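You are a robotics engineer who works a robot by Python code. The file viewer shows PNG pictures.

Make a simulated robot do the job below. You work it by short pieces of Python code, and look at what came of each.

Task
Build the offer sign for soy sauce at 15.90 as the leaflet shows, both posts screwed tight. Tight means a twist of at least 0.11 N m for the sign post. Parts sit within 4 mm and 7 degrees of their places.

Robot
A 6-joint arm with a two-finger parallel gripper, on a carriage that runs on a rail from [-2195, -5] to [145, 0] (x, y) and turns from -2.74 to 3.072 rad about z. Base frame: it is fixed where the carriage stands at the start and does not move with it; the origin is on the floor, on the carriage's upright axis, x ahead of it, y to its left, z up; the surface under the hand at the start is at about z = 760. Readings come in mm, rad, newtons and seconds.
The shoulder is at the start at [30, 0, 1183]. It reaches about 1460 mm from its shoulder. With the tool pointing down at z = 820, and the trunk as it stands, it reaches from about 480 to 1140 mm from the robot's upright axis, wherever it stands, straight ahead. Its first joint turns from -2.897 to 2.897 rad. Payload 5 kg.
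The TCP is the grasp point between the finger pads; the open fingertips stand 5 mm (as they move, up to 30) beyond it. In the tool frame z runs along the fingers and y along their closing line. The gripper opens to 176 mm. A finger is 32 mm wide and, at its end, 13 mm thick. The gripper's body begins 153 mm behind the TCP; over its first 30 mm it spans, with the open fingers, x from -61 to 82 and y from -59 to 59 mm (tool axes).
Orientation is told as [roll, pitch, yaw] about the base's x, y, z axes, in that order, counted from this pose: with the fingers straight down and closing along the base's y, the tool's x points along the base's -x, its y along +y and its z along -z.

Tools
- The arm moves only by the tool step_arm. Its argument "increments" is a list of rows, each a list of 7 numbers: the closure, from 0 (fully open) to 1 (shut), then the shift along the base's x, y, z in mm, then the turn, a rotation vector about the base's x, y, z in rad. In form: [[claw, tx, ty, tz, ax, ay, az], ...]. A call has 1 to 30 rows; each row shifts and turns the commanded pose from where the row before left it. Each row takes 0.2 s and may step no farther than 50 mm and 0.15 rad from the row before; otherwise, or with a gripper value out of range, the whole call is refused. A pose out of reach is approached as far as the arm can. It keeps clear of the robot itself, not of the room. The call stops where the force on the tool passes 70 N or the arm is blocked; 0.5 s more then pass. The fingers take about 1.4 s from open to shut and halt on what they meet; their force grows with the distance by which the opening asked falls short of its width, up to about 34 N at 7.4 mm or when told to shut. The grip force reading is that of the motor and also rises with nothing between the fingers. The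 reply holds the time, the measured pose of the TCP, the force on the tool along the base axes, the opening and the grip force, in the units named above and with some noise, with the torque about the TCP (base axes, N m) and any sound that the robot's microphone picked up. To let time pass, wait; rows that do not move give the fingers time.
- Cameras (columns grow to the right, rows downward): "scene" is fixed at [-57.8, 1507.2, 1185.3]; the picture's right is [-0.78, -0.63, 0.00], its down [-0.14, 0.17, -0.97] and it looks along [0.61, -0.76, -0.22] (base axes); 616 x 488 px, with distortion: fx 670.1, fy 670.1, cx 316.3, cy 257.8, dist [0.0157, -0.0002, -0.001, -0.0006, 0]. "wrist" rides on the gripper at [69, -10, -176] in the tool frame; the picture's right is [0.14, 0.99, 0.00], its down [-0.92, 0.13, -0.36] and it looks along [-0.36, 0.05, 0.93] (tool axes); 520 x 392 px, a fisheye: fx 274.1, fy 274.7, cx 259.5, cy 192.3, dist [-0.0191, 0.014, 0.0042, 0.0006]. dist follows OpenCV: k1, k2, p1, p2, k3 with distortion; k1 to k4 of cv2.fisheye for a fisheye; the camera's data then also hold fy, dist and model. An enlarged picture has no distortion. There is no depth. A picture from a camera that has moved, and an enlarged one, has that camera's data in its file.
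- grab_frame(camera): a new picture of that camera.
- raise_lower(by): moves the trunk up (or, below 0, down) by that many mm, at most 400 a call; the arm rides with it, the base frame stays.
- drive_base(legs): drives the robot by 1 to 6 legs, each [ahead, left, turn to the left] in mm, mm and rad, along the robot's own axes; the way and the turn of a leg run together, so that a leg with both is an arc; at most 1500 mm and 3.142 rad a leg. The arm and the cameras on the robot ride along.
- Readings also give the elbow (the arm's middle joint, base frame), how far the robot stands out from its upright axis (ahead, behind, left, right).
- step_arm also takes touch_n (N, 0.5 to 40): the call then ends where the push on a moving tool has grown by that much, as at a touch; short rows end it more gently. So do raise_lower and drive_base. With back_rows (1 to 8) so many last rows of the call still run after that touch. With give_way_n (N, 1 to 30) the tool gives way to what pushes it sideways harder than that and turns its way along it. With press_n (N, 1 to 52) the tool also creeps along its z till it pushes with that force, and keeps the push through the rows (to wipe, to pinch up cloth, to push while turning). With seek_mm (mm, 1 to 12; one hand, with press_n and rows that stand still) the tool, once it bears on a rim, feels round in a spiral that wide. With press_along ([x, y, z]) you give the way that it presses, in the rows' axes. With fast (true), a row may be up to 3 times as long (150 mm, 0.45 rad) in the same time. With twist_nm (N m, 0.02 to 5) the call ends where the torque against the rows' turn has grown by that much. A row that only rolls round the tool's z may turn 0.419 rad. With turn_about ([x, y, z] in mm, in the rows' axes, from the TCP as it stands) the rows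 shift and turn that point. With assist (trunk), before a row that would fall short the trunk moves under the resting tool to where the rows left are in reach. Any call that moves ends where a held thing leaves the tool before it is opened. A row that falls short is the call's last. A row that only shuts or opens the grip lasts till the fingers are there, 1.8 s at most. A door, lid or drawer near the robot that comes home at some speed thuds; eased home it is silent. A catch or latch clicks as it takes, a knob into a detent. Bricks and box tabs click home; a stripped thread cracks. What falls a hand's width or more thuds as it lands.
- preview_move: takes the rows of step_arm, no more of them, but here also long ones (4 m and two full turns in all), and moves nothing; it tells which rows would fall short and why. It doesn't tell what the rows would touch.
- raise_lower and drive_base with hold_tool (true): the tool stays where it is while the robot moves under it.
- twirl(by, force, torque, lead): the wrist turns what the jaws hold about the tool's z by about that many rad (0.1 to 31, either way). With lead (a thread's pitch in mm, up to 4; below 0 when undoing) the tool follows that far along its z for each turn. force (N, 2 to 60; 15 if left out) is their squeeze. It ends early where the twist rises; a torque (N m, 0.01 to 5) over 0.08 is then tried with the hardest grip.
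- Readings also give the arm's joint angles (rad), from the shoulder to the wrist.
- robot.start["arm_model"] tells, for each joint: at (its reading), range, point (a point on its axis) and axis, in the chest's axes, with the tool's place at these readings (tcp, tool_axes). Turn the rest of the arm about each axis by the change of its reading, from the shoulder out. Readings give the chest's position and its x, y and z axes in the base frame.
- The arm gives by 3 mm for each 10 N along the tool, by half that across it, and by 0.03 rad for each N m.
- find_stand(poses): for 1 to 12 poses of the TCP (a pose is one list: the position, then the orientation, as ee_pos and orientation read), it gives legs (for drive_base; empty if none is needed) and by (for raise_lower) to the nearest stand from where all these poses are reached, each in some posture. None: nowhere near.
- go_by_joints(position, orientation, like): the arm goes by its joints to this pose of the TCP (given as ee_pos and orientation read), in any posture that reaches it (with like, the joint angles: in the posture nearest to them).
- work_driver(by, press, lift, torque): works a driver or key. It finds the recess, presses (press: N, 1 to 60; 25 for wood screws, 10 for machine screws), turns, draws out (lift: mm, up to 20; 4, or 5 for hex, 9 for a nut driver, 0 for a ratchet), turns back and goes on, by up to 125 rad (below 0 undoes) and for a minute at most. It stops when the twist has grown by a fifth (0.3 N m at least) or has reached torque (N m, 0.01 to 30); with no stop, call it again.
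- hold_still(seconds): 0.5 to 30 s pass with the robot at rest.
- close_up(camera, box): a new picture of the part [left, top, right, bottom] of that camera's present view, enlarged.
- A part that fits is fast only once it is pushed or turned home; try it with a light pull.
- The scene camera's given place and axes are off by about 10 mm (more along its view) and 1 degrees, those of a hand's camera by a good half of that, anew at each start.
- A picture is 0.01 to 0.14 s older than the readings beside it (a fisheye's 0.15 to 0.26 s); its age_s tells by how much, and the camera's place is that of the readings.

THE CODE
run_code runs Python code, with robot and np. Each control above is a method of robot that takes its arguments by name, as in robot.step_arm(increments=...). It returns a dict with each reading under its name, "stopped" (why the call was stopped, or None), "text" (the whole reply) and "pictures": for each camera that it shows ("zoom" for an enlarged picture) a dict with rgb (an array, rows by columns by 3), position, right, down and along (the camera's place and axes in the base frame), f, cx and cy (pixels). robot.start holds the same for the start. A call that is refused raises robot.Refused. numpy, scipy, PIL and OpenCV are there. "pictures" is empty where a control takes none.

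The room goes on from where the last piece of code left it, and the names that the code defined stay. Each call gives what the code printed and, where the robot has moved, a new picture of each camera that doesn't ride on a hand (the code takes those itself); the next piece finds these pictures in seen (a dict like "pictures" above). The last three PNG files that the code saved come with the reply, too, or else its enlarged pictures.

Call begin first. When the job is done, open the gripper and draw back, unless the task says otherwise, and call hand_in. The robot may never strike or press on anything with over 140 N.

Request:
begin()

```text
The code runs in /workdir/runs/start0.
time_s: 0.0
ee_pos: [756.5, 6.7, 1095.2]
orientation: [0.001, 0.001, 0.001]
contact_force: [0.3, -0.2, -0.8]
torque: [0.01, -0.03, 0.01]
gripper_width: 176.1
grip_force: 0.1
joint angles: [-0.009, 0.515, 0.0, 1.831, 0.0, 0.794, 0.009]
elbow: [388.3, 2.2, 1728.2]
trunk travel left (down, up): [-150.0, 200.0]
robot x, y, heading: [-0.1, -0.5, 0.005]
stands out: [818.0, 2425.0, 358.0, 247.0]
chest position: [-0.6, 0.6, 1183.9]
chest axes: [[1.0, 0.0, 0.0], [0.0, 1.0, 0.0], [0.0, 0.0, 1.0]]
at 0 s; pictures: scene
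```

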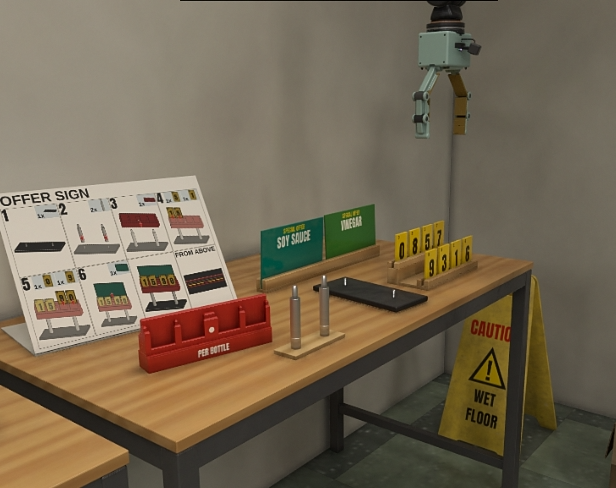

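```python
print(robot.start.keys())
print(robot.start['arm_model'])
for k,v in robot.start['pictures'].items():
    print(k,{a:b for a,b in v.items() if a!='rgb'})
from PIL import Image
r=robot.close_up(camera='scene',box=[0,170,240,360]); Image.fromarray(r['pictures']['zoom']['rgb']).save('a.png'); print(r['text'])
r=robot.close_up(camera='scene',box=[240,180,500,380]); Image.fromarray(r['pictures']['zoom']['rgb']).save('b.png')
r=robot.grab_frame(camera='wrist'); Image.fromarray(r['pictures']['wrist']['rgb']).save('c.png'); print(r['text'])
print({a:b for a,b in r['pictures']['wrist'].items() if a!='rgb'})
```

```text
dict_keys(['stopped', 'text', 'time_s', 'ee_pos', 'orientation', 'contact_force', 'torque', 'gripper_width', 'grip_force', 'joint angles', 'elbow', 'trunk travel left (down, up)', 'robot x, y, heading', 'stands out', 'chest position', 'chest axes', 'pictures', 'arm_model'])
{'at': [-0.0082, 0.51557, 0.0, 1.83155, 0.0, 0.79447, 0.0082], 'range': [[-2.86234, 2.86234], [-1.46608, 2.05949], [0.0, 0.0], [0.03491, 2.56563], [-2.86234, 2.86234], [-2.00713, 2.00713], [-3.00197, 3.00197]], 'point': [[30.0, 0.0, -178.0], [30.0, 0.0, 0.0], [126.1, 0.8, 169.5], [389.4, 3.0, 543.0], [528.3, 4.1, 469.6], [756.6, 6.0, 245.5], [756.6, 6.0, 175.5]], 'axis': [[0.0, 0.0, -1.0], [-0.0082, 1.0, 0.0], [0.0, 0.0, 0.0], [-0.0082, 1.0, 0.0], [0.7135, 0.0059, -0.7006], [-0.0083, 1.0, -0.0001], [0.0, -0.0001, -1.0]], 'slides': [False, False, False, False, False, False, False], 'tcp': [756.6, 6.0, -87.5], 'tool_axes': [[-1.0, 0.0, 0.0], [0.0, 1.0, -0.0001], [0.0, -0.0001, -1.0]]}
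scene {'position': array([ -57.8, 1507.2, 1185.3]), 'right': array([-0.7776, -0.6288,  0.    ]), 'down': array([-0.14  ,  0.1731, -0.9749]), 'along': array([ 0.613 , -0.7581, -0.2226]), 'f': 670.1, 'cx': 316.3, 'cy': 257.8, 'fy': 670.1, 'dist': array([ 0.0157, -0.0002, -0.001 , -0.0006,  0.    ]), 'model': 'radial', 'age_s': 0.053}
wrist {'position': array([ 687.9,   -4.5, 1272.5]), 'right': array([-1.379e-01,  9.904e-01, -4.000e-04]), 'down': array([0.9225, 0.1285, 0.3641]), 'along': array([ 0.3607,  0.0498, -0.9313]), 'f': 274.1, 'cx': 259.5, 'cy': 192.3, 'fy': 274.7, 'dist': array([-0.0191,  0.014 ,  0.0042,  0.0006]), 'model': 'fisheye', 'age_s': 0.194}
2.57 times; it has an f, cx and cy of its own
taken
{'position': array([ 687.9,   -4.5, 1272.5]), 'right': array([-1.379e-01,  9.904e-01, -4.000e-04]), 'down': array([0.9225, 0.1285, 0.3641]), 'along': array([ 0.3607,  0.0498, -0.9313]), 'f': 274.1, 'cx': 259.5, 'cy': 192.3, 'fy': 274.7, 'dist': array([-0.0191,  0.014 ,  0.0042,  0.0006]), 'model': 'fisheye', 'age_s': 0.194}
at 0 s; pictures: a.png, b.png, c.png
```

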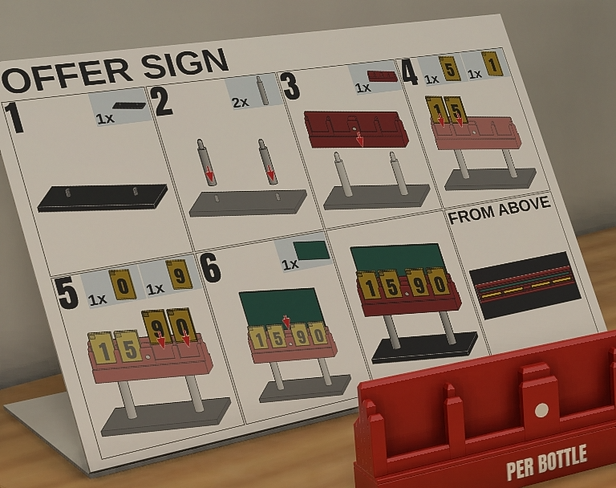

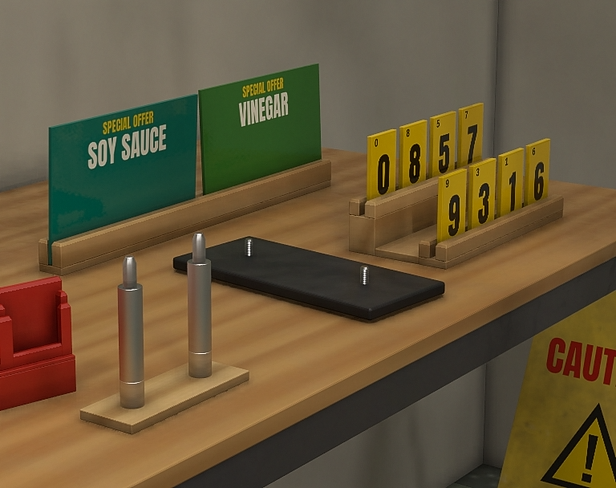

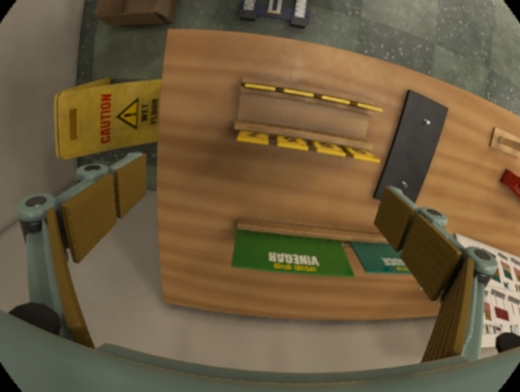

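```python
def zoom(cam,box,name):
    r=robot.close_up(camera=cam,box=box); p=r['pictures']['zoom']; Image.fromarray(p['rgb']).save(name); return p
zoom('scene',[0,195,115,285],'a.png')
zoom('scene',[105,180,220,270],'b.png')
zoom('scene',[125,240,240,330],'c.png')
```

```text
at 0 s; pictures: a.png, b.png, c.png
```

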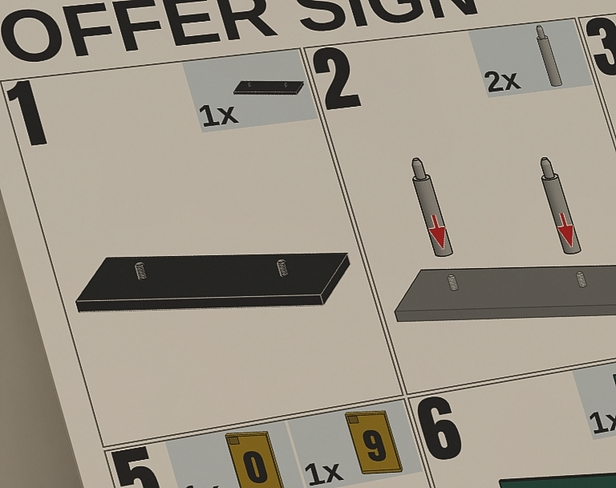

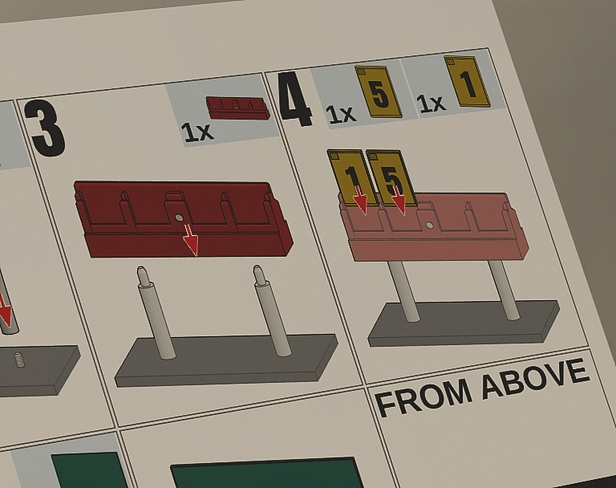

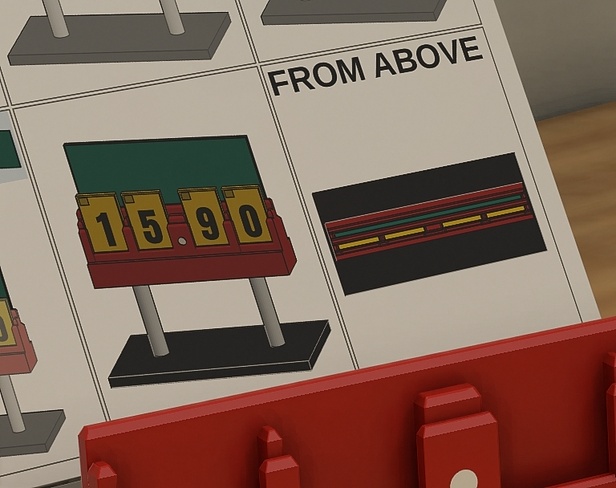

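```python
zoom('scene',[15,260,140,355],'a.png')
zoom('scene',[130,275,280,385],'b.png')
zoom('scene',[260,265,370,365],'c.png')
```

```text
at 0 s; pictures: a.png, b.png, c.png
```

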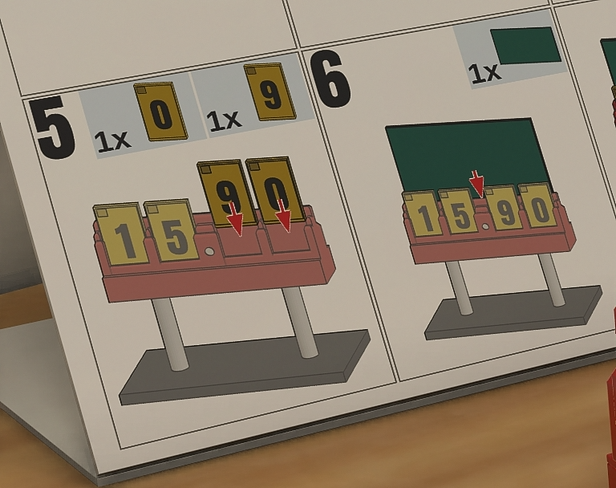

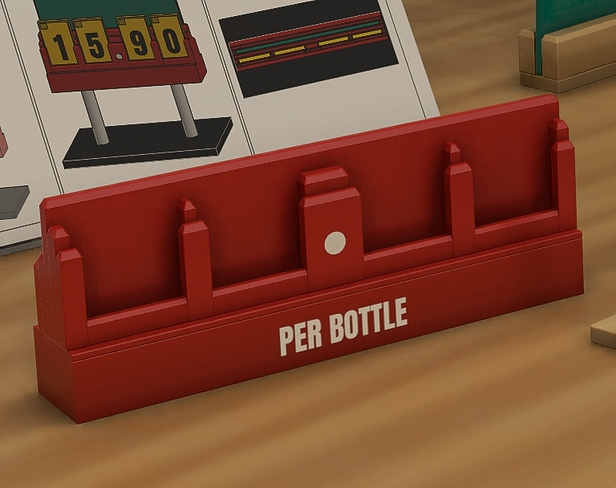

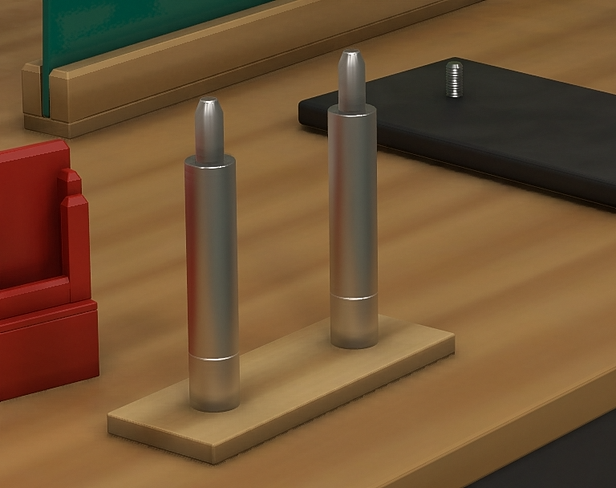

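```python
import cv2, pickle
from scipy.spatial.transform import Rotation as Rot
np.set_printoptions(precision=2,suppress=True,linewidth=160)
def Kof(p): return np.array([[p['f'],0,p['cx']],[0,p.get('fy',p['f']),p['cy']],[0,0,1.]])
def Rof(p): return np.array([p['right'],p['down'],p['along']],float)
def ray(p,u,v):
    pt=np.array([[[u,v]]],float); m=p.get('model')
    if m=='fisheye': xy=cv2.fisheye.undistortPoints(pt,Kof(p),np.array(p['dist'],float))[0,0]
    elif m=='radial': xy=cv2.undistortPoints(pt,Kof(p),np.array(p['dist'],float))[0,0]
    else: xy=np.array([(u-p['cx'])/p['f'],(v-p['cy'])/p.get('fy',p['f'])])
    d=Rof(p).T@np.array([xy[0],xy[1],1.]); return d/np.linalg.norm(d)
def onz(p,u,v,z):
    d=ray(p,u,v); o=np.array(p['position'],float); return o+d*(z-o[2])/d[2]
def proj(p,X):
    X=np.atleast_2d(np.array(X,float)); c=(X-p['position'])@Rof(p).T; m=p.get('model')
    if m=='fisheye': uv=cv2.fisheye.projectPoints(c.reshape(-1,1,3),np.zeros(3),np.zeros(3),Kof(p),np.array(p['dist'],float))[0].reshape(-1,2)
    elif m=='radial': uv=cv2.projectPoints(c,np.zeros(3),np.zeros(3),Kof(p),np.array(p['dist'],float))[0].reshape(-1,2)
    else: uv=np.c_[c[:,0]/c[:,2]*p['f']+p['cx'],c[:,1]/c[:,2]*p.get('fy',p['f'])+p['cy']]
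    return uv
def tri(obs):
    A=np.zeros((3,3));b=np.zeros(3)
    for p,u,v in obs:
        d=ray(p,u,v);M=np.eye(3)-np.outer(d,d);A+=M;b+=M@p['position']
    X=np.linalg.solve(A,b)
    res=[np.linalg.norm(np.cross(X-p['position'],ray(p,u,v))) for p,u,v in obs]
    return X,np.array(res)
S0=robot.start['pictures']['scene']
for n,(u,v) in dict(t_near=(178,447),t_r=(532,263),t_far=(385,241),rail_l=(149,373),rail_r=(271,341),post1=(296,350),post2=(325,338),base_a=(313,289),base_b=(396,313),base_c=(428,301),soy=(262,293),vin=(379,253),d1=(427,292),d2=(477,271),leaf=(38,354)).items():
    print(n,onz(S0,u,v,760))
W0=robot.grab_frame(camera='wrist')['pictures']['wrist']
for n,(u,v) in dict(c1=(168,29),c2=(163,303),base1=(408,90),base2=(447,107),base3=(375,197),st1=(426,122),st2=(404,186),r1=(240,78),r2=(235,130)).items(): print(n,onz(W0,u,v,760))
```

```text
t_near [ 569.36 1011.62  760.  ]
t_r [ 610.57 -264.03  760.  ]
t_far [1094.21 -267.43  760.  ]
rail_l [795.71 883.92 760.  ]
rail_r [744.38 648.16 760.  ]
post1 [678.1  654.52 760.  ]
post2 [676.91 572.67 760.  ]
base_a [910.74 321.83 760.  ]
base_b [656.78 357.87 760.  ]
base_c [648.91 238.25 760.  ]
soy [980.77 422.93 760.  ]
vin [1009.75 -106.57  760.  ]
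d1 [687.63 175.08 760.  ]
d2 [687.53 -85.   760.  ]
leaf [1016.04  951.88  760.  ]
c1 [ 583.8  -193.18  760.  ]
c2 [1241.11 -191.96  760.  ]
base1 [625.   290.18 760.  ]
base2 [632.21 400.89 760.  ]
base3 [862.75 271.25 760.  ]
st1 [679.06 351.2  760.  ]
st2 [827.64 336.58 760.  ]
r1 [669.81 -43.18 760.  ]
r2 [768.43 -40.02 760.  ]
at 0 s; pictures: none, as the robot has not moved
```

```python
R0=np.diag([-1.,1,-1])
ST={'r':robot.start,'claw':0.0}
def Rtool(o): return Rot.from_euler('xyz',o).as_matrix()@R0
def upd(r):
    if 'ee_pos' in r: ST['r']=r
    return r
def pos(): return np.array(ST['r']['ee_pos'],float)
def ori(): return np.array(ST['r']['orientation'],float)
def show(r=None):
    r=r or ST['r']
    print('t',r.get('time_s'),'pos',r['ee_pos'],'ori',r['orientation'],'F',r['contact_force'],'T',r['torque'],'w',r['gripper_width'],'gf',r['grip_force'],'stop',r['stopped'])
def rows_to(p=None,o=None,claw=None,step=40.,astep=0.12,nmin=1):
    c=ST['claw'] if claw is None else claw
    d=np.zeros(3) if p is None else np.array(p,float)-pos()
    rv=np.zeros(3) if o is None else (Rot.from_euler('xyz',o)*Rot.from_euler('xyz',ori()).inv()).as_rotvec()
    n=int(max(nmin,np.ceil(np.linalg.norm(d)/step),np.ceil(np.linalg.norm(rv)/astep)))
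    return [[float(c),*map(float,d/n),*map(float,rv/n)] for _ in range(n)]
def step(rows,**k):
    r=upd(robot.step_arm(increments=[[float(x) for x in w] for w in rows],**k)); ST['claw']=rows[-1][0]; return r
def go(p=None,o=None,claw=None,step_=40.,astep=0.12,nmin=1,quiet=False,**k):
    rows=rows_to(p,o,claw,step_,astep,nmin)
    while rows:
        r=step(rows[:30],**k); rows=rows[30:]
        if r['stopped']: break
    if not quiet or r['stopped']: show(r)
    return r
PICS={}
def wrist(name=None,up=2):
    p=robot.grab_frame(camera='wrist')['pictures']['wrist']
    if name:
        PICS[name]=p
        im=Image.fromarray(p['rgb']); im.resize((im.width*up,im.height*up),Image.LANCZOS).save(name+'.png')
    return p
r=go([756,350,1095],[0,0,0]); print(r['text'])
robot.hold_still(seconds=0.5)
p=wrist('w1')
```

```text
t 2.5 pos [753.5, 349.0, 1095.3] ori [-0.005, 0.0, 0.0] F [-0.8, 0.2, 0.1] T [-0.05, 0.0, 0.0] w 176.1 gf 0.0 stop None
time_s: 2.5
ee_pos: [753.5, 349.0, 1095.3]
orientation: [-0.005, 0.0, 0.0]
contact_force: [-0.8, 0.2, 0.1]
torque: [-0.05, 0.0, 0.0]
gripper_width: 176.1
grip_force: 0.0
joint angles: [-0.452, 0.613, 0.0, 1.637, -0.005, 0.895, 0.456]
elbow: [400.4, 178.5, 1687.1]
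joints allow a turn about the tool's z of: [2.443, -3.316]
trunk travel left (down, up): [-150.0, 200.0]
robot x, y, heading: [-0.1, -0.4, 0.005]
stands out: [823.0, 2425.0, 470.0, 247.0]
chest position: [-0.6, 0.7, 1183.9]
chest axes: [[1.0, -0.0001, 0.0], [0.0001, 1.0, 0.0], [0.0, 0.0, 1.0]]
at 3 s; pictures: scene, w1.png
```

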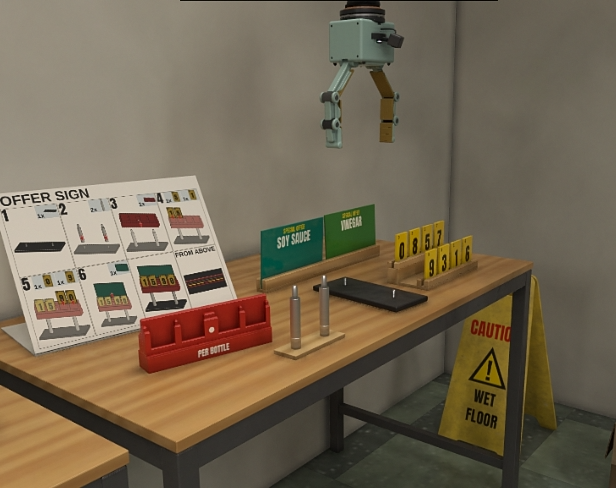

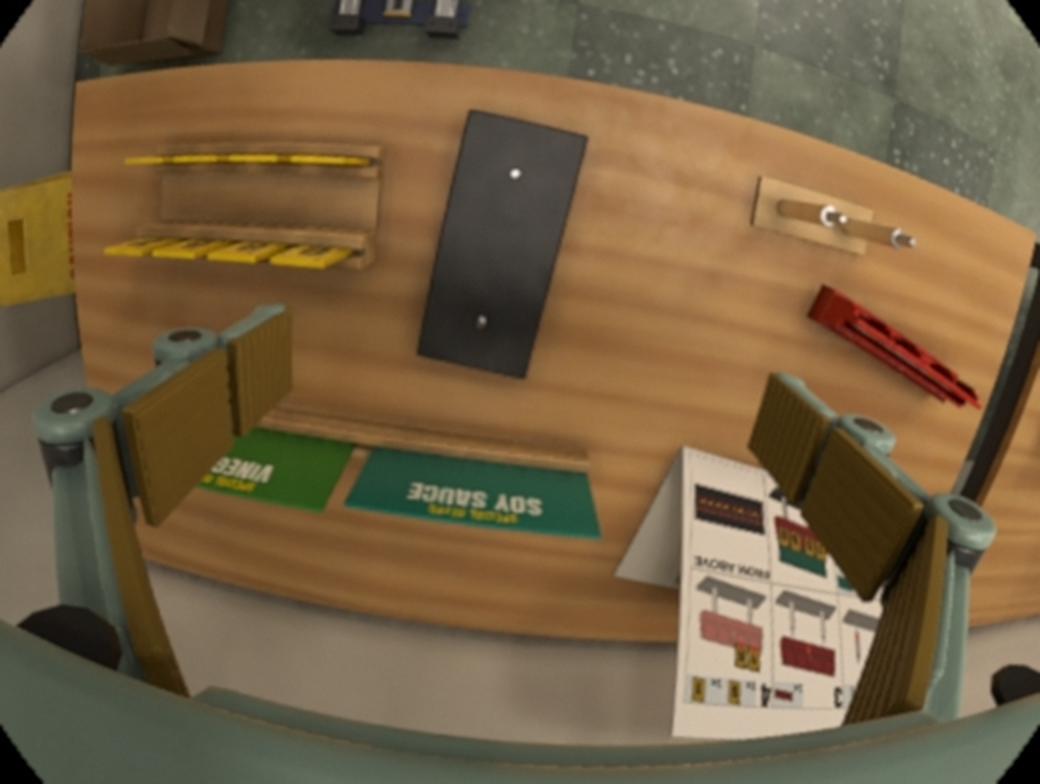

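```python
def still(s=0.5): return upd(robot.hold_still(seconds=s))
def zat(X,half=60,name=None,cam='wrist',p=None):
    # enlarged picture about the world point X
    if p is None: p=robot.grab_frame(camera=cam)['pictures'][cam]
    u,v=proj(p,X)[0]; H,W=p['rgb'].shape[:2]
    hw=half; hh=half*H/W
    u=np.clip(u,hw,W-hw); v=np.clip(v,hh,H-hh)
    z=robot.close_up(camera=cam,box=[int(round(u-hw)),int(round(v-hh)),int(round(u+hw)),int(round(v+hh))])['pictures']['zoom']
    z['ee']=pos(); z['ori']=ori()
    if name: PICS[name]=z; Image.fromarray(z['rgb']).save(name+'.png')
    return z
go([756,340,960],[0,0,0]); still(); show()
p=wrist('w2'); z=zat([750,340,772],100,'z2',p=p)
print({a:b for a,b in z.items() if a!='rgb'}, z['rgb'].shape)
print({a:b for a,b in p.items() if a!='rgb'})
z=zat([679,351,772],43,'z3',p=p)
print({a:b for a,b in z.items() if a!='rgb'}, z['rgb'].shape)
```

```text
t 4.2 pos [757.3, 341.1, 961.0] ori [0.0, 0.004, 0.0] F [-0.8, -0.4, 1.0] T [0.0, -0.01, -0.02] w 176.1 gf 0.2 stop None
t 4.7 pos [757.2, 340.9, 960.8] ori [0.0, 0.0, 0.001] F [0.4, -0.1, -1.0] T [-0.02, 0.03, -0.02] w 176.1 gf 0.1 stop None
{'position': array([ 687.1,  330.5, 1136.8]), 'right': array([-0.14,  0.99, -0.  ]), 'down': array([0.92, 0.13, 0.36]), 'along': array([ 0.36,  0.05, -0.93]), 'f': 622.4, 'cx': 258.5, 'cy': 403.0, 'age_s': 0.186, 'ee': array([757.2, 340.9, 960.8]), 'ori': array([0., 0., 0.])} (520, 520, 3)
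{'position': array([ 687.1,  330.5, 1136.8]), 'right': array([-0.14,  0.99, -0.  ]), 'down': array([0.92, 0.13, 0.36]), 'along': array([ 0.36,  0.05, -0.93]), 'f': 274.1, 'cx': 259.5, 'cy': 192.3, 'fy': 274.7, 'dist': array([-0.02,  0.01,  0.  ,  0.  ]), 'model': 'fisheye', 'age_s': 0.186}
{'position': array([ 687.1,  330.5, 1136.8]), 'right': array([-0.14,  0.99, -0.  ]), 'down': array([0.92, 0.13, 0.36]), 'along': array([ 0.36,  0.05, -0.93]), 'f': 1487.1, 'cx': 158.5, 'cy': 876.1, 'age_s': 0.186, 'ee': array([757.2, 340.9, 960.8]), 'ori': array([0., 0., 0.])} (520, 520, 3)
at 5 s; pictures: scene, w2.png, z2.png, z3.png
```

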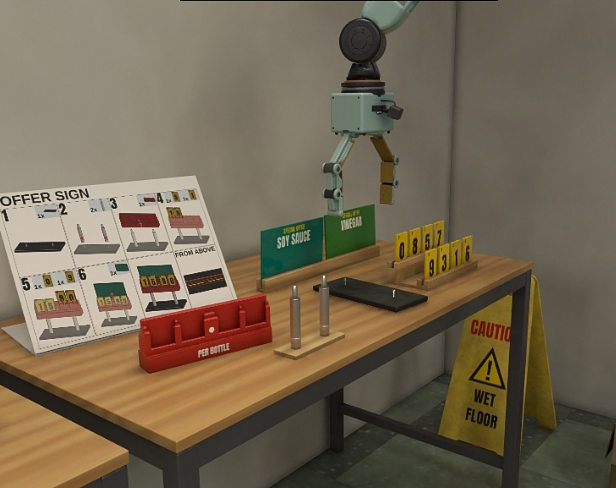

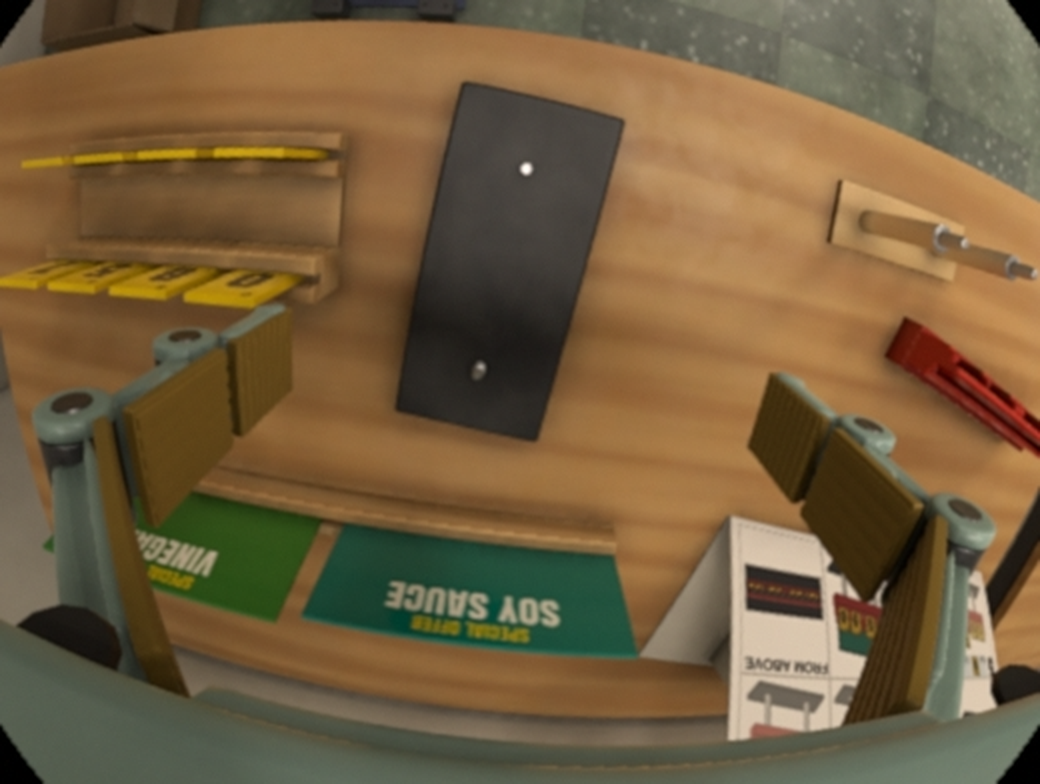

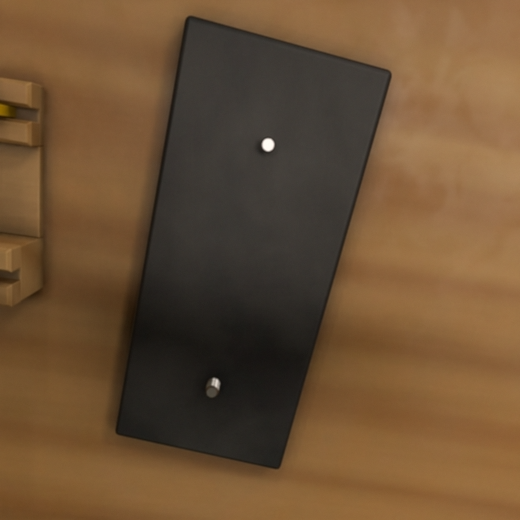

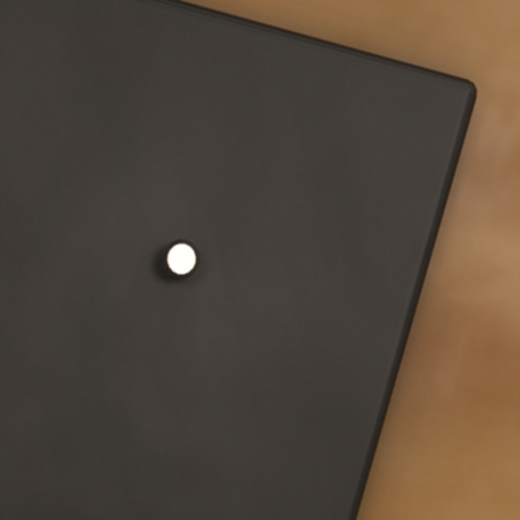

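```python
np.set_printoptions(precision=4,suppress=True,linewidth=160)
for i in range(5):
    r=still(); p=wrist()
    print(r['ee_pos'],r['orientation'],p['position'],p['right'],p['along'],r['joint angles'])
```

```text
[757.2, 340.9, 960.8] [0.0, 0.0, 0.001] [ 687.1  330.6 1136.8] [-0.1383  0.9904 -0.001 ] [ 0.3585  0.0491 -0.9322] [-0.438, 0.744, 0.0, 1.719, 0.0, 0.679, 0.438]
[757.3, 340.9, 960.8] [0.0, 0.0, 0.001] [ 687.1  330.6 1136.8] [-0.1383  0.9904 -0.001 ] [ 0.3585  0.0491 -0.9322] [-0.438, 0.744, 0.0, 1.719, 0.0, 0.679, 0.438]
[757.2, 340.9, 960.8] [0.0, 0.0, 0.001] [ 687.1  330.6 1136.8] [-0.1383  0.9904 -0.001 ] [ 0.3585  0.0491 -0.9322] [-0.438, 0.744, 0.0, 1.719, 0.0, 0.679, 0.438]
[757.2, 340.9, 960.8] [0.0, 0.0, 0.001] [ 687.1  330.6 1136.8] [-0.1383  0.9904 -0.001 ] [ 0.3585  0.0491 -0.9322] [-0.438, 0.744, 0.0, 1.719, 0.0, 0.679, 0.438]
[757.3, 340.9, 960.8] [0.0, 0.0, 0.001] [ 687.1  330.5 1136.8] [-0.1383  0.9904 -0.001 ] [ 0.3585  0.0491 -0.9322] [-0.438, 0.744, 0.0, 1.719, 0.0, 0.679, 0.438]
at 7 s; pictures: scene
```

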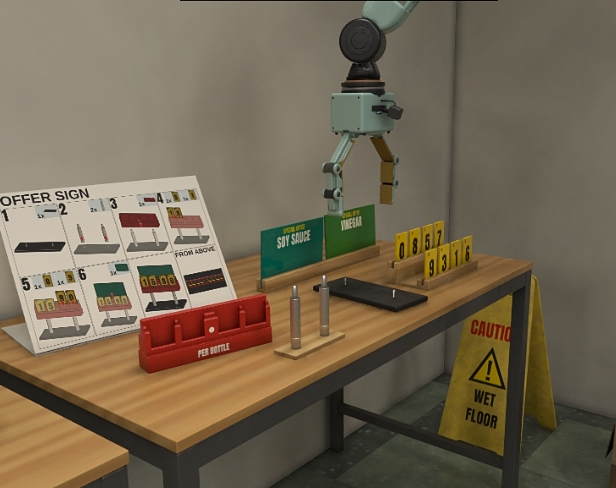

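```python
CAL=[]
def calview():
    still(0.6); p=wrist(); p['ee']=pos(); p['ori']=ori()
    zs=[zat(X,43,p=p) for X in ([682,350,783],[824,336,783])]
    zb=zat([750,340,772],115,p=p)
    CAL.append((p,zs,zb))
calview()
for P,o in [([750,340,940],[0,0,1.2]),([740,340,960],[0,0,2.3]),([740,330,940],[0,0,3.0]),([750,380,1000],[0,0,1.57]),([680,340,930],[0,0,0]),([760,340,940],[0,0,-1.1]),([750,300,950],[0,0,-2.1]),([800,330,940],[0,0,0]),([720,340,940],[0.25,0,0]),([720,340,940],[0,-0.3,0])]:
    go(P,o,quiet=True); calview(); show()
go([756,340,980],[0,0,0])
ims=[np.hstack([c[1][0]['rgb'],c[1][1]['rgb']])[::2,::2] for c in CAL]
ims+= [ims[0]*0]*(12-len(ims))
Image.fromarray(np.vstack([np.hstack(ims[i:i+3]) for i in range(0,12,3)])).save('a.png')
for c in CAL:
    p=c[0]; R=Rtool(p['ori']); print(R.T@(p['position']-p['ee']), R.T@p['along'],R.T@p['right'])
```

```text
t 10.8 pos [750.4, 338.4, 939.6] ori [0.001, 0.002, 1.197] F [-0.5, 0.1, 0.5] T [0.03, 0.0, 0.04] w 176.1 gf 0.1 stop None
t 13.8 pos [740.2, 342.1, 958.2] ori [0.005, -0.003, 2.303] F [-0.6, -0.6, 0.1] T [0.03, 0.01, 0.02] w 176.1 gf 0.1 stop None
t 16.1 pos [740.3, 327.6, 940.3] ori [0.0, -0.007, 2.997] F [0.7, -0.2, 0.5] T [0.01, 0.03, 0.0] w 176.1 gf 0.0 stop None
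t 19.4 pos [750.0, 382.4, 1001.1] ori [-0.004, 0.005, 1.574] F [0.2, -0.1, -0.5] T [0.02, 0.0, -0.01] w 176.1 gf 0.0 stop None
t 23.3 pos [680.3, 340.6, 929.7] ori [0.005, -0.002, -0.003] F [-0.1, -0.4, 0.7] T [0.01, 0.03, 0.01] w 176.1 gf 0.0 stop None
t 26.3 pos [760.4, 339.6, 940.0] ori [-0.005, 0.004, -1.097] F [0.3, 0.2, 0.0] T [-0.07, 0.01, 0.01] w 176.1 gf 0.1 stop None
t 29.0 pos [749.7, 299.3, 949.5] ori [0.001, 0.005, -2.098] F [0.1, 0.2, 0.1] T [0.0, -0.02, -0.02] w 176.1 gf 0.0 stop None
t 33.6 pos [800.1, 328.7, 941.6] ori [0.001, -0.005, -0.004] F [0.3, 0.6, -0.4] T [-0.01, -0.01, -0.03] w 176.1 gf 0.0 stop None
t 35.3 pos [721.1, 340.9, 940.0] ori [0.253, 0.001, -0.003] F [1.0, 0.7, 1.0] T [-0.02, 0.01, 0.0] w 176.1 gf 0.0 stop None
t 37.5 pos [720.1, 339.9, 938.8] ori [-0.001, -0.297, 0.0] F [-0.2, 0.5, 0.8] T [0.0, -0.02, 0.0] w 176.1 gf 0.0 stop None
t 38.9 pos [755.7, 339.8, 980.3] ori [0.001, -0.002, 0.001] F [-0.5, -0.2, -0.5] T [0.01, 0.04, 0.02] w 176.1 gf 0.0 stop None
[  70.1104  -10.3299 -176.    ] [-0.3585  0.0487  0.9322] [0.1373 0.9905 0.001 ]
[  68.4663  -10.7501 -176.2743] [-0.3587  0.0497  0.9321] [ 0.1369  0.9906 -0.0002]
[  69.903    -8.8093 -177.8568] [-0.3581  0.0512  0.9322] [ 0.1375  0.9905 -0.0017]
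[  69.6109  -11.0239 -177.3916] [-0.3563  0.0509  0.933 ] [ 0.1385  0.9904 -0.0012]
[  69.0189  -11.5879 -176.5122] [-0.3599  0.0499  0.9316] [ 0.1367  0.9907 -0.0002]
[  68.6074  -11.3156 -178.2964] [-0.3592  0.0499  0.932 ] [0.138  0.9904 0.0002]
[  67.378    -8.3924 -176.8922] [-0.3573  0.0494  0.9326] [0.138  0.9905 0.0005]
[  70.4435   -7.343  -176.0574] [-0.3606  0.0482  0.9315] [0.1377 0.9905 0.002 ]
[  69.1832   -9.2042 -176.1574] [-0.3607  0.0505  0.9313] [ 0.1375  0.9906 -0.0006]
[  68.5065  -10.2228 -176.6128] [-0.3605  0.0492  0.9314] [0.1389 0.9904 0.0014]
[  70.5809   -8.4767 -176.6831] [-0.3619  0.0502  0.9308] [0.1382 0.9904 0.0003]
at 39 s; pictures: scene, a.png
```

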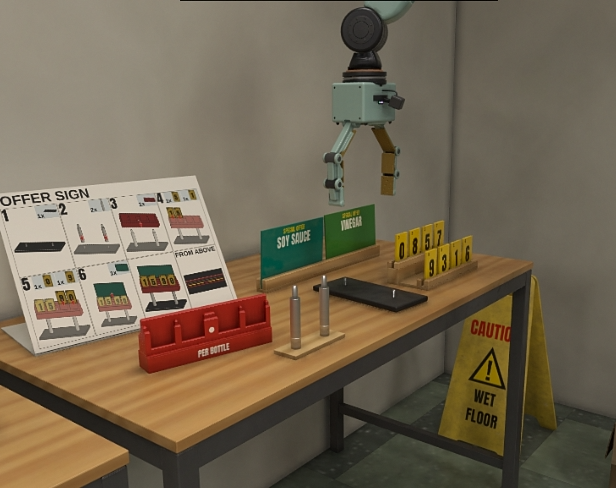

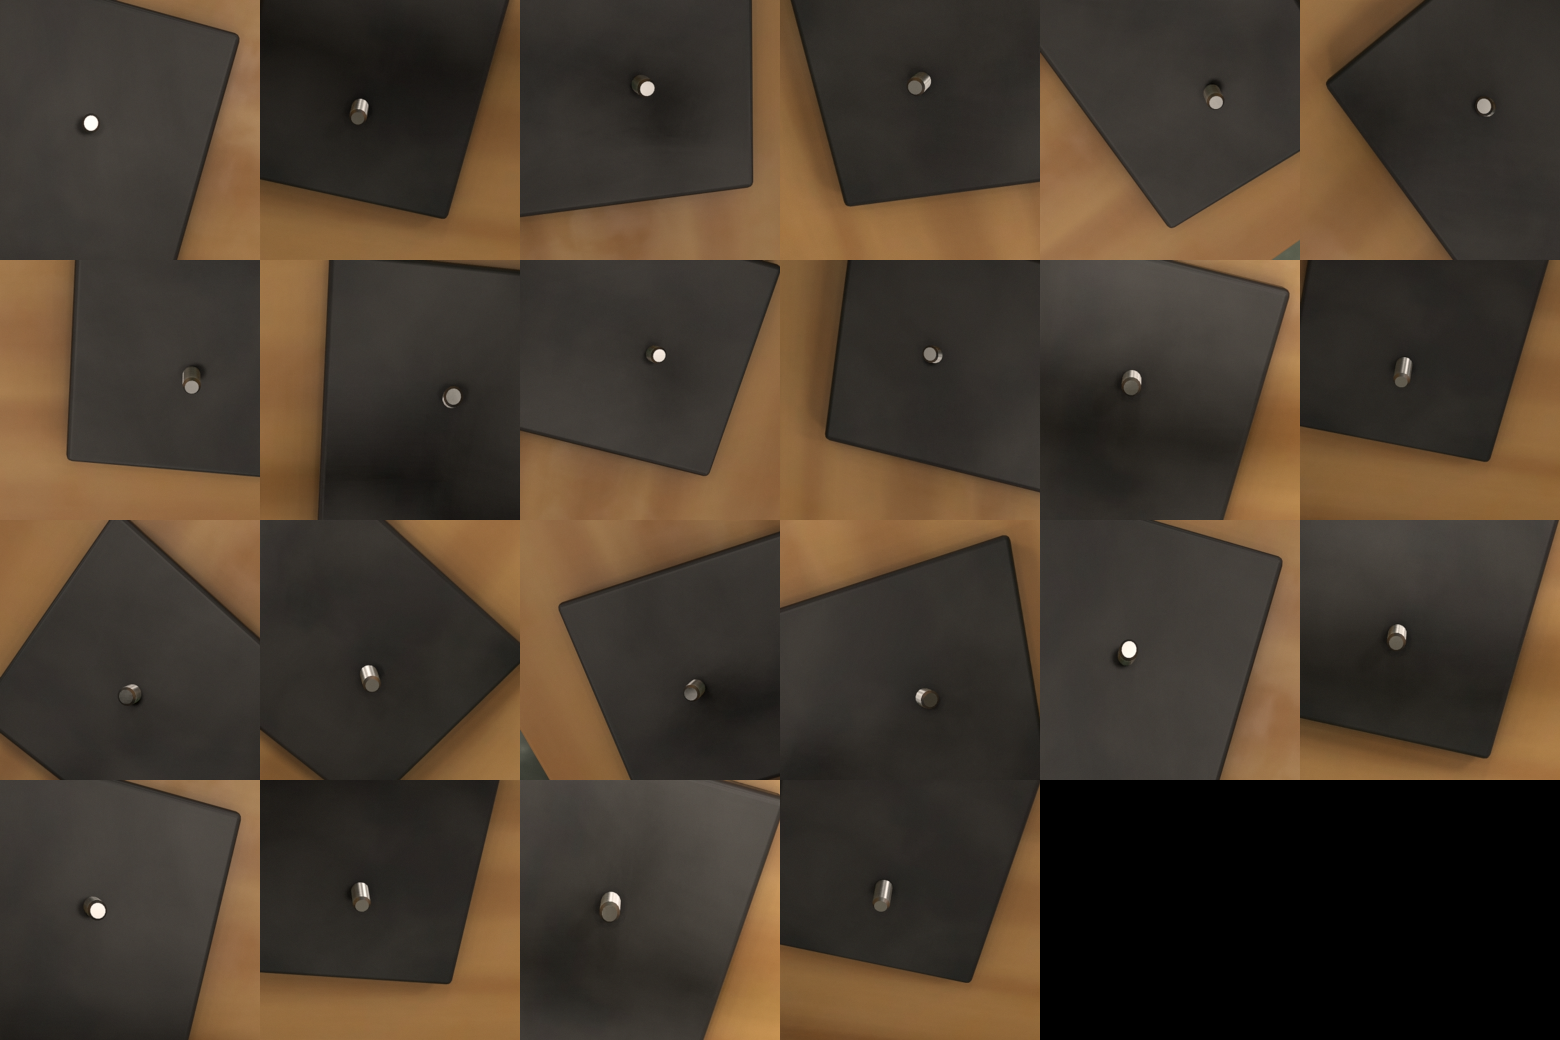

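```python
from scipy.optimize import least_squares
pk=[((91,123),(358,117)),((647,89),(916,86)),((1216,102),(1484,106)),((191,386),(454,396)),((659,355),(930,354)),((1132,386),(1401,380)),((126,696),(372,684)),((691,692),(930,699)),((1129,649),(1396,642)),((98,911),(362,904)),((610,912),(881,904))]
UV=np.array([[[ (a[0]%260)*2,(a[1]%260)*2] for a in v] for v in pk],float)
from PIL import ImageDraw
def crops(UV):
    tiles=[]
    for i,c in enumerate(CAL):
        for j in range(2):
            u,v=UV[i,j]; u0,v0=int(round(u))-30,int(round(v))-30
            im=Image.fromarray(c[1][j]['rgb']).crop((u0,v0,u0+60,v0+60)).resize((240,240),Image.BICUBIC)
            im=Image.fromarray((255*(np.array(im)/255.)**0.6).astype(np.uint8))
            d=ImageDraw.Draw(im); x,y=(u-u0+.5)*4,(v-v0+.5)*4
            d.line([x-8,y,x+8,y],fill='red'); d.line([x,y-8,x,y+8],fill='red'); d.text((2,2),f'{i},{j}',fill='yellow')
            tiles.append(np.array(im))
    tiles+=[tiles[0]*0]*(24-len(tiles))
    Image.fromarray(np.vstack([np.hstack(tiles[i:i+6]) for i in range(0,24,6)])).save('a.png')
crops(UV)
CAMT=np.array([69.,-10,-176.7])
RC=np.mean([Rtool(c[0]['ori']).T@Rof(c[0]).T for c in CAL],axis=0); U,_,Vt=np.linalg.svd(RC); RC=U@Vt
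def corr(p,x,mode):
    q=dict(p)
    if mode=='cam': Rw=Rof(p).T; t=np.array(p['position'],float)
    else:
        Rt=Rtool(p['ori']); Rw=Rt@RC; t=p['ee']+Rt@CAMT
    q['position']=t+Rw@x[:3]; Rn=Rw@Rot.from_rotvec(x[3:6]).as_matrix()
    q['right'],q['down'],q['along']=Rn.T
    return q
def fit(mode):
    def f(x):
        out=[]
        for i,c in enumerate(CAL):
            for j in range(2):
                z=corr(c[1][j],x,mode); X=x[6+3*j:9+3*j]
                out+=list((proj(z,X)[0]-UV[i,j])*np.linalg.norm(X-z['position'])/z['f'])
        return np.array(out)
    s=least_squares(f,np.r_[np.zeros(6),682,350,783,824,336,783]); return s
for m in('cam','ee'):
    s=fit(m); print(m,s.x,np.sqrt(np.mean(s.fun**2))); print(s.fun.reshape(-1,4).round(2))
```

```text
cam [ -9.2858   3.5016   2.1482   0.0048   0.0109   0.0005 683.2765 329.7194 788.7691 822.8789 316.3108 786.6537] 0.7535978585634354
[[ 0.81  2.15  0.59  2.08]
 [ 0.29 -0.56  0.28  0.32]
 [-0.76 -0.79 -0.26 -0.72]
 [ 0.14  0.31 -0.31 -0.27]
 [ 0.58 -0.7   0.98 -0.84]
 [ 0.44  0.27  0.73 -0.15]
 [-0.46 -0.4  -0.53 -0.71]
 [-0.85  0.88 -0.67  0.12]
 [ 0.53  0.77  0.56 -0.11]
 [ 0.32 -1.24 -0.2  -0.1 ]
 [-0.72 -0.18 -1.58 -0.08]]
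ee [ -2.2057   3.1732  -1.6752   0.0016  -0.0102   0.0095 682.0517 330.9743 790.8277 821.9762 315.2841 789.2197] 0.5695138746264978
[[ 0.19 -0.18  0.02 -0.23]
 [-0.22  0.11  0.05  0.51]
 [ 1.28 -0.31  1.65 -0.77]
 [-1.22 -0.09 -1.82 -0.85]
 [-0.32  0.06  0.   -0.29]
 [-0.29  0.13  0.02 -0.08]
 [-0.18  0.54 -0.45  0.37]
 [-0.11  0.61 -0.11  0.26]
 [ 0.39  0.71  0.48 -0.3 ]
 [ 0.4  -0.13  0.3   0.57]
 [ 0.1  -0.47 -0.2  -0.12]]
at 39 s; pictures: a.png
```

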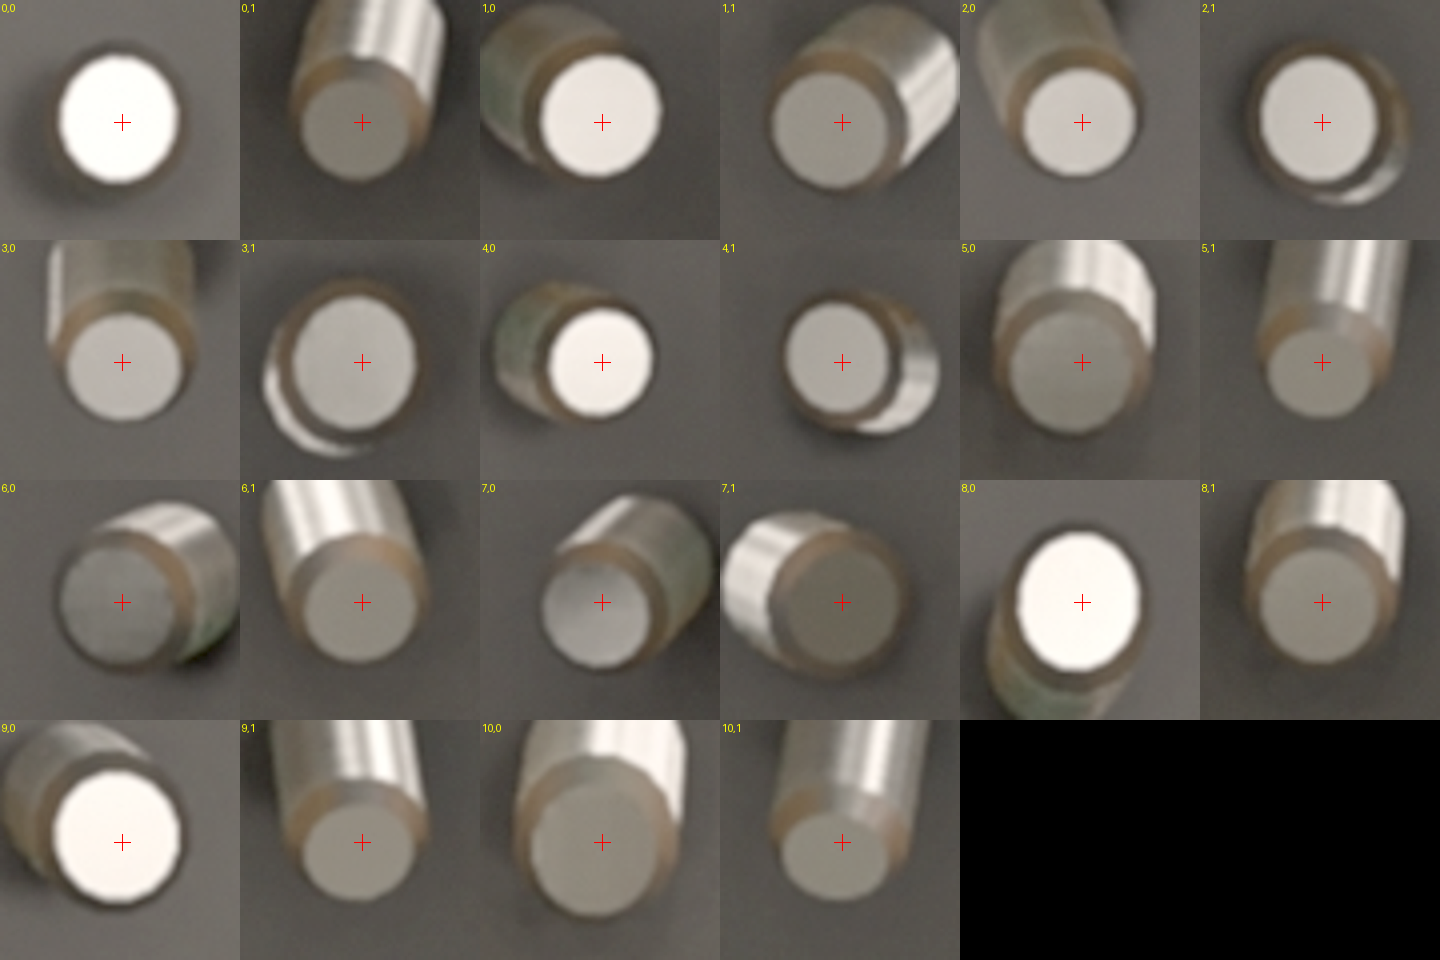

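```python
dd=np.array([[-1,-.75],[-1.75,1.75],[-.5,-1.5],[-3,2],[-.75,0],[-1,-.75],[.5,1],[-1.75,0],[-.5,0],[-1.25,-1],[-2.5,2.25],[-.75,2.5],[-1,.5],[-.5,2],[-1.5,2.75],[.25,.25],[-.75,-.25],[-.75,.5],[-1.25,-1.25],[-.75,2.25],[-1.75,1.75],[-1.75,3.25]]).reshape(11,2,2)
UV=UV+dd
for m in('cam','ee'):
    s=fit(m); print(m,s.x,np.sqrt(np.mean(s.fun**2))); print(s.fun.reshape(-1,4).round(2))
for c in CAL:
    p=c[0]; Rt=Rtool(p['ori']); 
    print(p['ee'],p['ori'],(p['position']-p['ee']-Rt@CAMT).round(1),Rot.from_matrix(Rof(p).T@(Rt@RC).T).as_rotvec().round(4))
ims=[c[2]['rgb'] for c in CAL]; ims+=[ims[0]*0]
Image.fromarray(np.vstack([np.hstack(ims[i:i+4]) for i in range(0,12,4)])).save('a.png')
```

```text
cam [ -9.9696   3.3118   2.0467   0.0041   0.0137  -0.0002 683.3238 329.453  789.7395 822.8576 316.4225 788.0615] 0.7201007714818222
[[ 0.64  2.26  0.67  2.06]
 [ 0.31 -0.3   0.5   0.13]
 [-0.61 -0.74 -0.34 -0.61]
 [ 0.02  0.33 -0.02 -0.32]
 [ 0.59 -0.89  0.84 -0.68]
 [ 0.49 -0.02  0.5  -0.09]
 [-0.7  -0.29 -0.52 -0.81]
 [-0.76  0.51 -0.7   0.12]
 [ 0.47  0.67  0.56  0.08]
 [ 0.34 -0.94 -0.13 -0.09]
 [-0.69 -0.25 -1.53 -0.11]]
ee [ -2.8901   2.9744  -1.7971   0.0008  -0.0074   0.0088 682.0973 330.7058 791.8078 821.9549 315.3969 790.6474] 0.5509340525159684
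[[ 0.02 -0.06  0.09 -0.25]
 [-0.2   0.37  0.27  0.31]
 [ 1.44 -0.25  1.56 -0.65]
 [-1.34 -0.08 -1.54 -0.89]
 [-0.3  -0.14 -0.14 -0.13]
 [-0.23 -0.15 -0.21 -0.02]
 [-0.41  0.65 -0.44  0.27]
 [-0.01  0.24 -0.15  0.26]
 [ 0.33  0.61  0.48 -0.11]
 [ 0.41  0.17  0.37  0.58]
 [ 0.13 -0.54 -0.14 -0.14]]
[757.2 340.9 960.8] [0.    0.    0.001] [-1.1 -0.3 -0.7] [-0.001   0.0008 -0.0004]
[750.4 338.4 939.6] [0.001 0.002 1.197] [ 0.9  0.2 -0.4] [-0.0005  0.0005 -0.0009]
[740.2 342.1 958.2] [ 0.005 -0.003  2.303] [-0.3 -1.5  1.2] [-0.0021  0.0004 -0.0003]
[740.3 327.6 940.3] [ 0.    -0.007  2.997] [0.8 0.9 0.7] [-0.0013 -0.003   0.0009]
[ 750.   382.4 1001.1] [-0.004  0.005  1.574] [ 1.6 -0.  -0.2] [ 0.0007  0.0004 -0.001 ]
[680.3 340.6 929.7] [ 0.005 -0.002 -0.003] [ 0.4 -1.3  1.6] [-0.      0.0001  0.0002]
[760.4 339.6 940. ] [-0.005  0.004 -1.097] [ 2.2 -0.7  0.2] [0.0015 0.0015 0.0002]
[749.7 299.3 949.5] [ 0.001  0.005 -2.098] [ 3.  -0.1 -0.6] [-0.0004  0.0022 -0.    ]
[800.1 328.7 941.6] [ 0.001 -0.005 -0.004] [-0.2  0.8 -0.5] [ 0.0009 -0.0016 -0.0003]
[721.1 340.9 940. ] [ 0.253  0.001 -0.003] [ 0.5 -0.2 -0.1] [-0.0011 -0.0017  0.0008]
[720.1 339.9 938.8] [-0.001 -0.297  0.   ] [-1.5  1.5 -0.5] [ 0.0001 -0.0029  0.0005]
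at 39 s; pictures: none, as the robot has not moved
```

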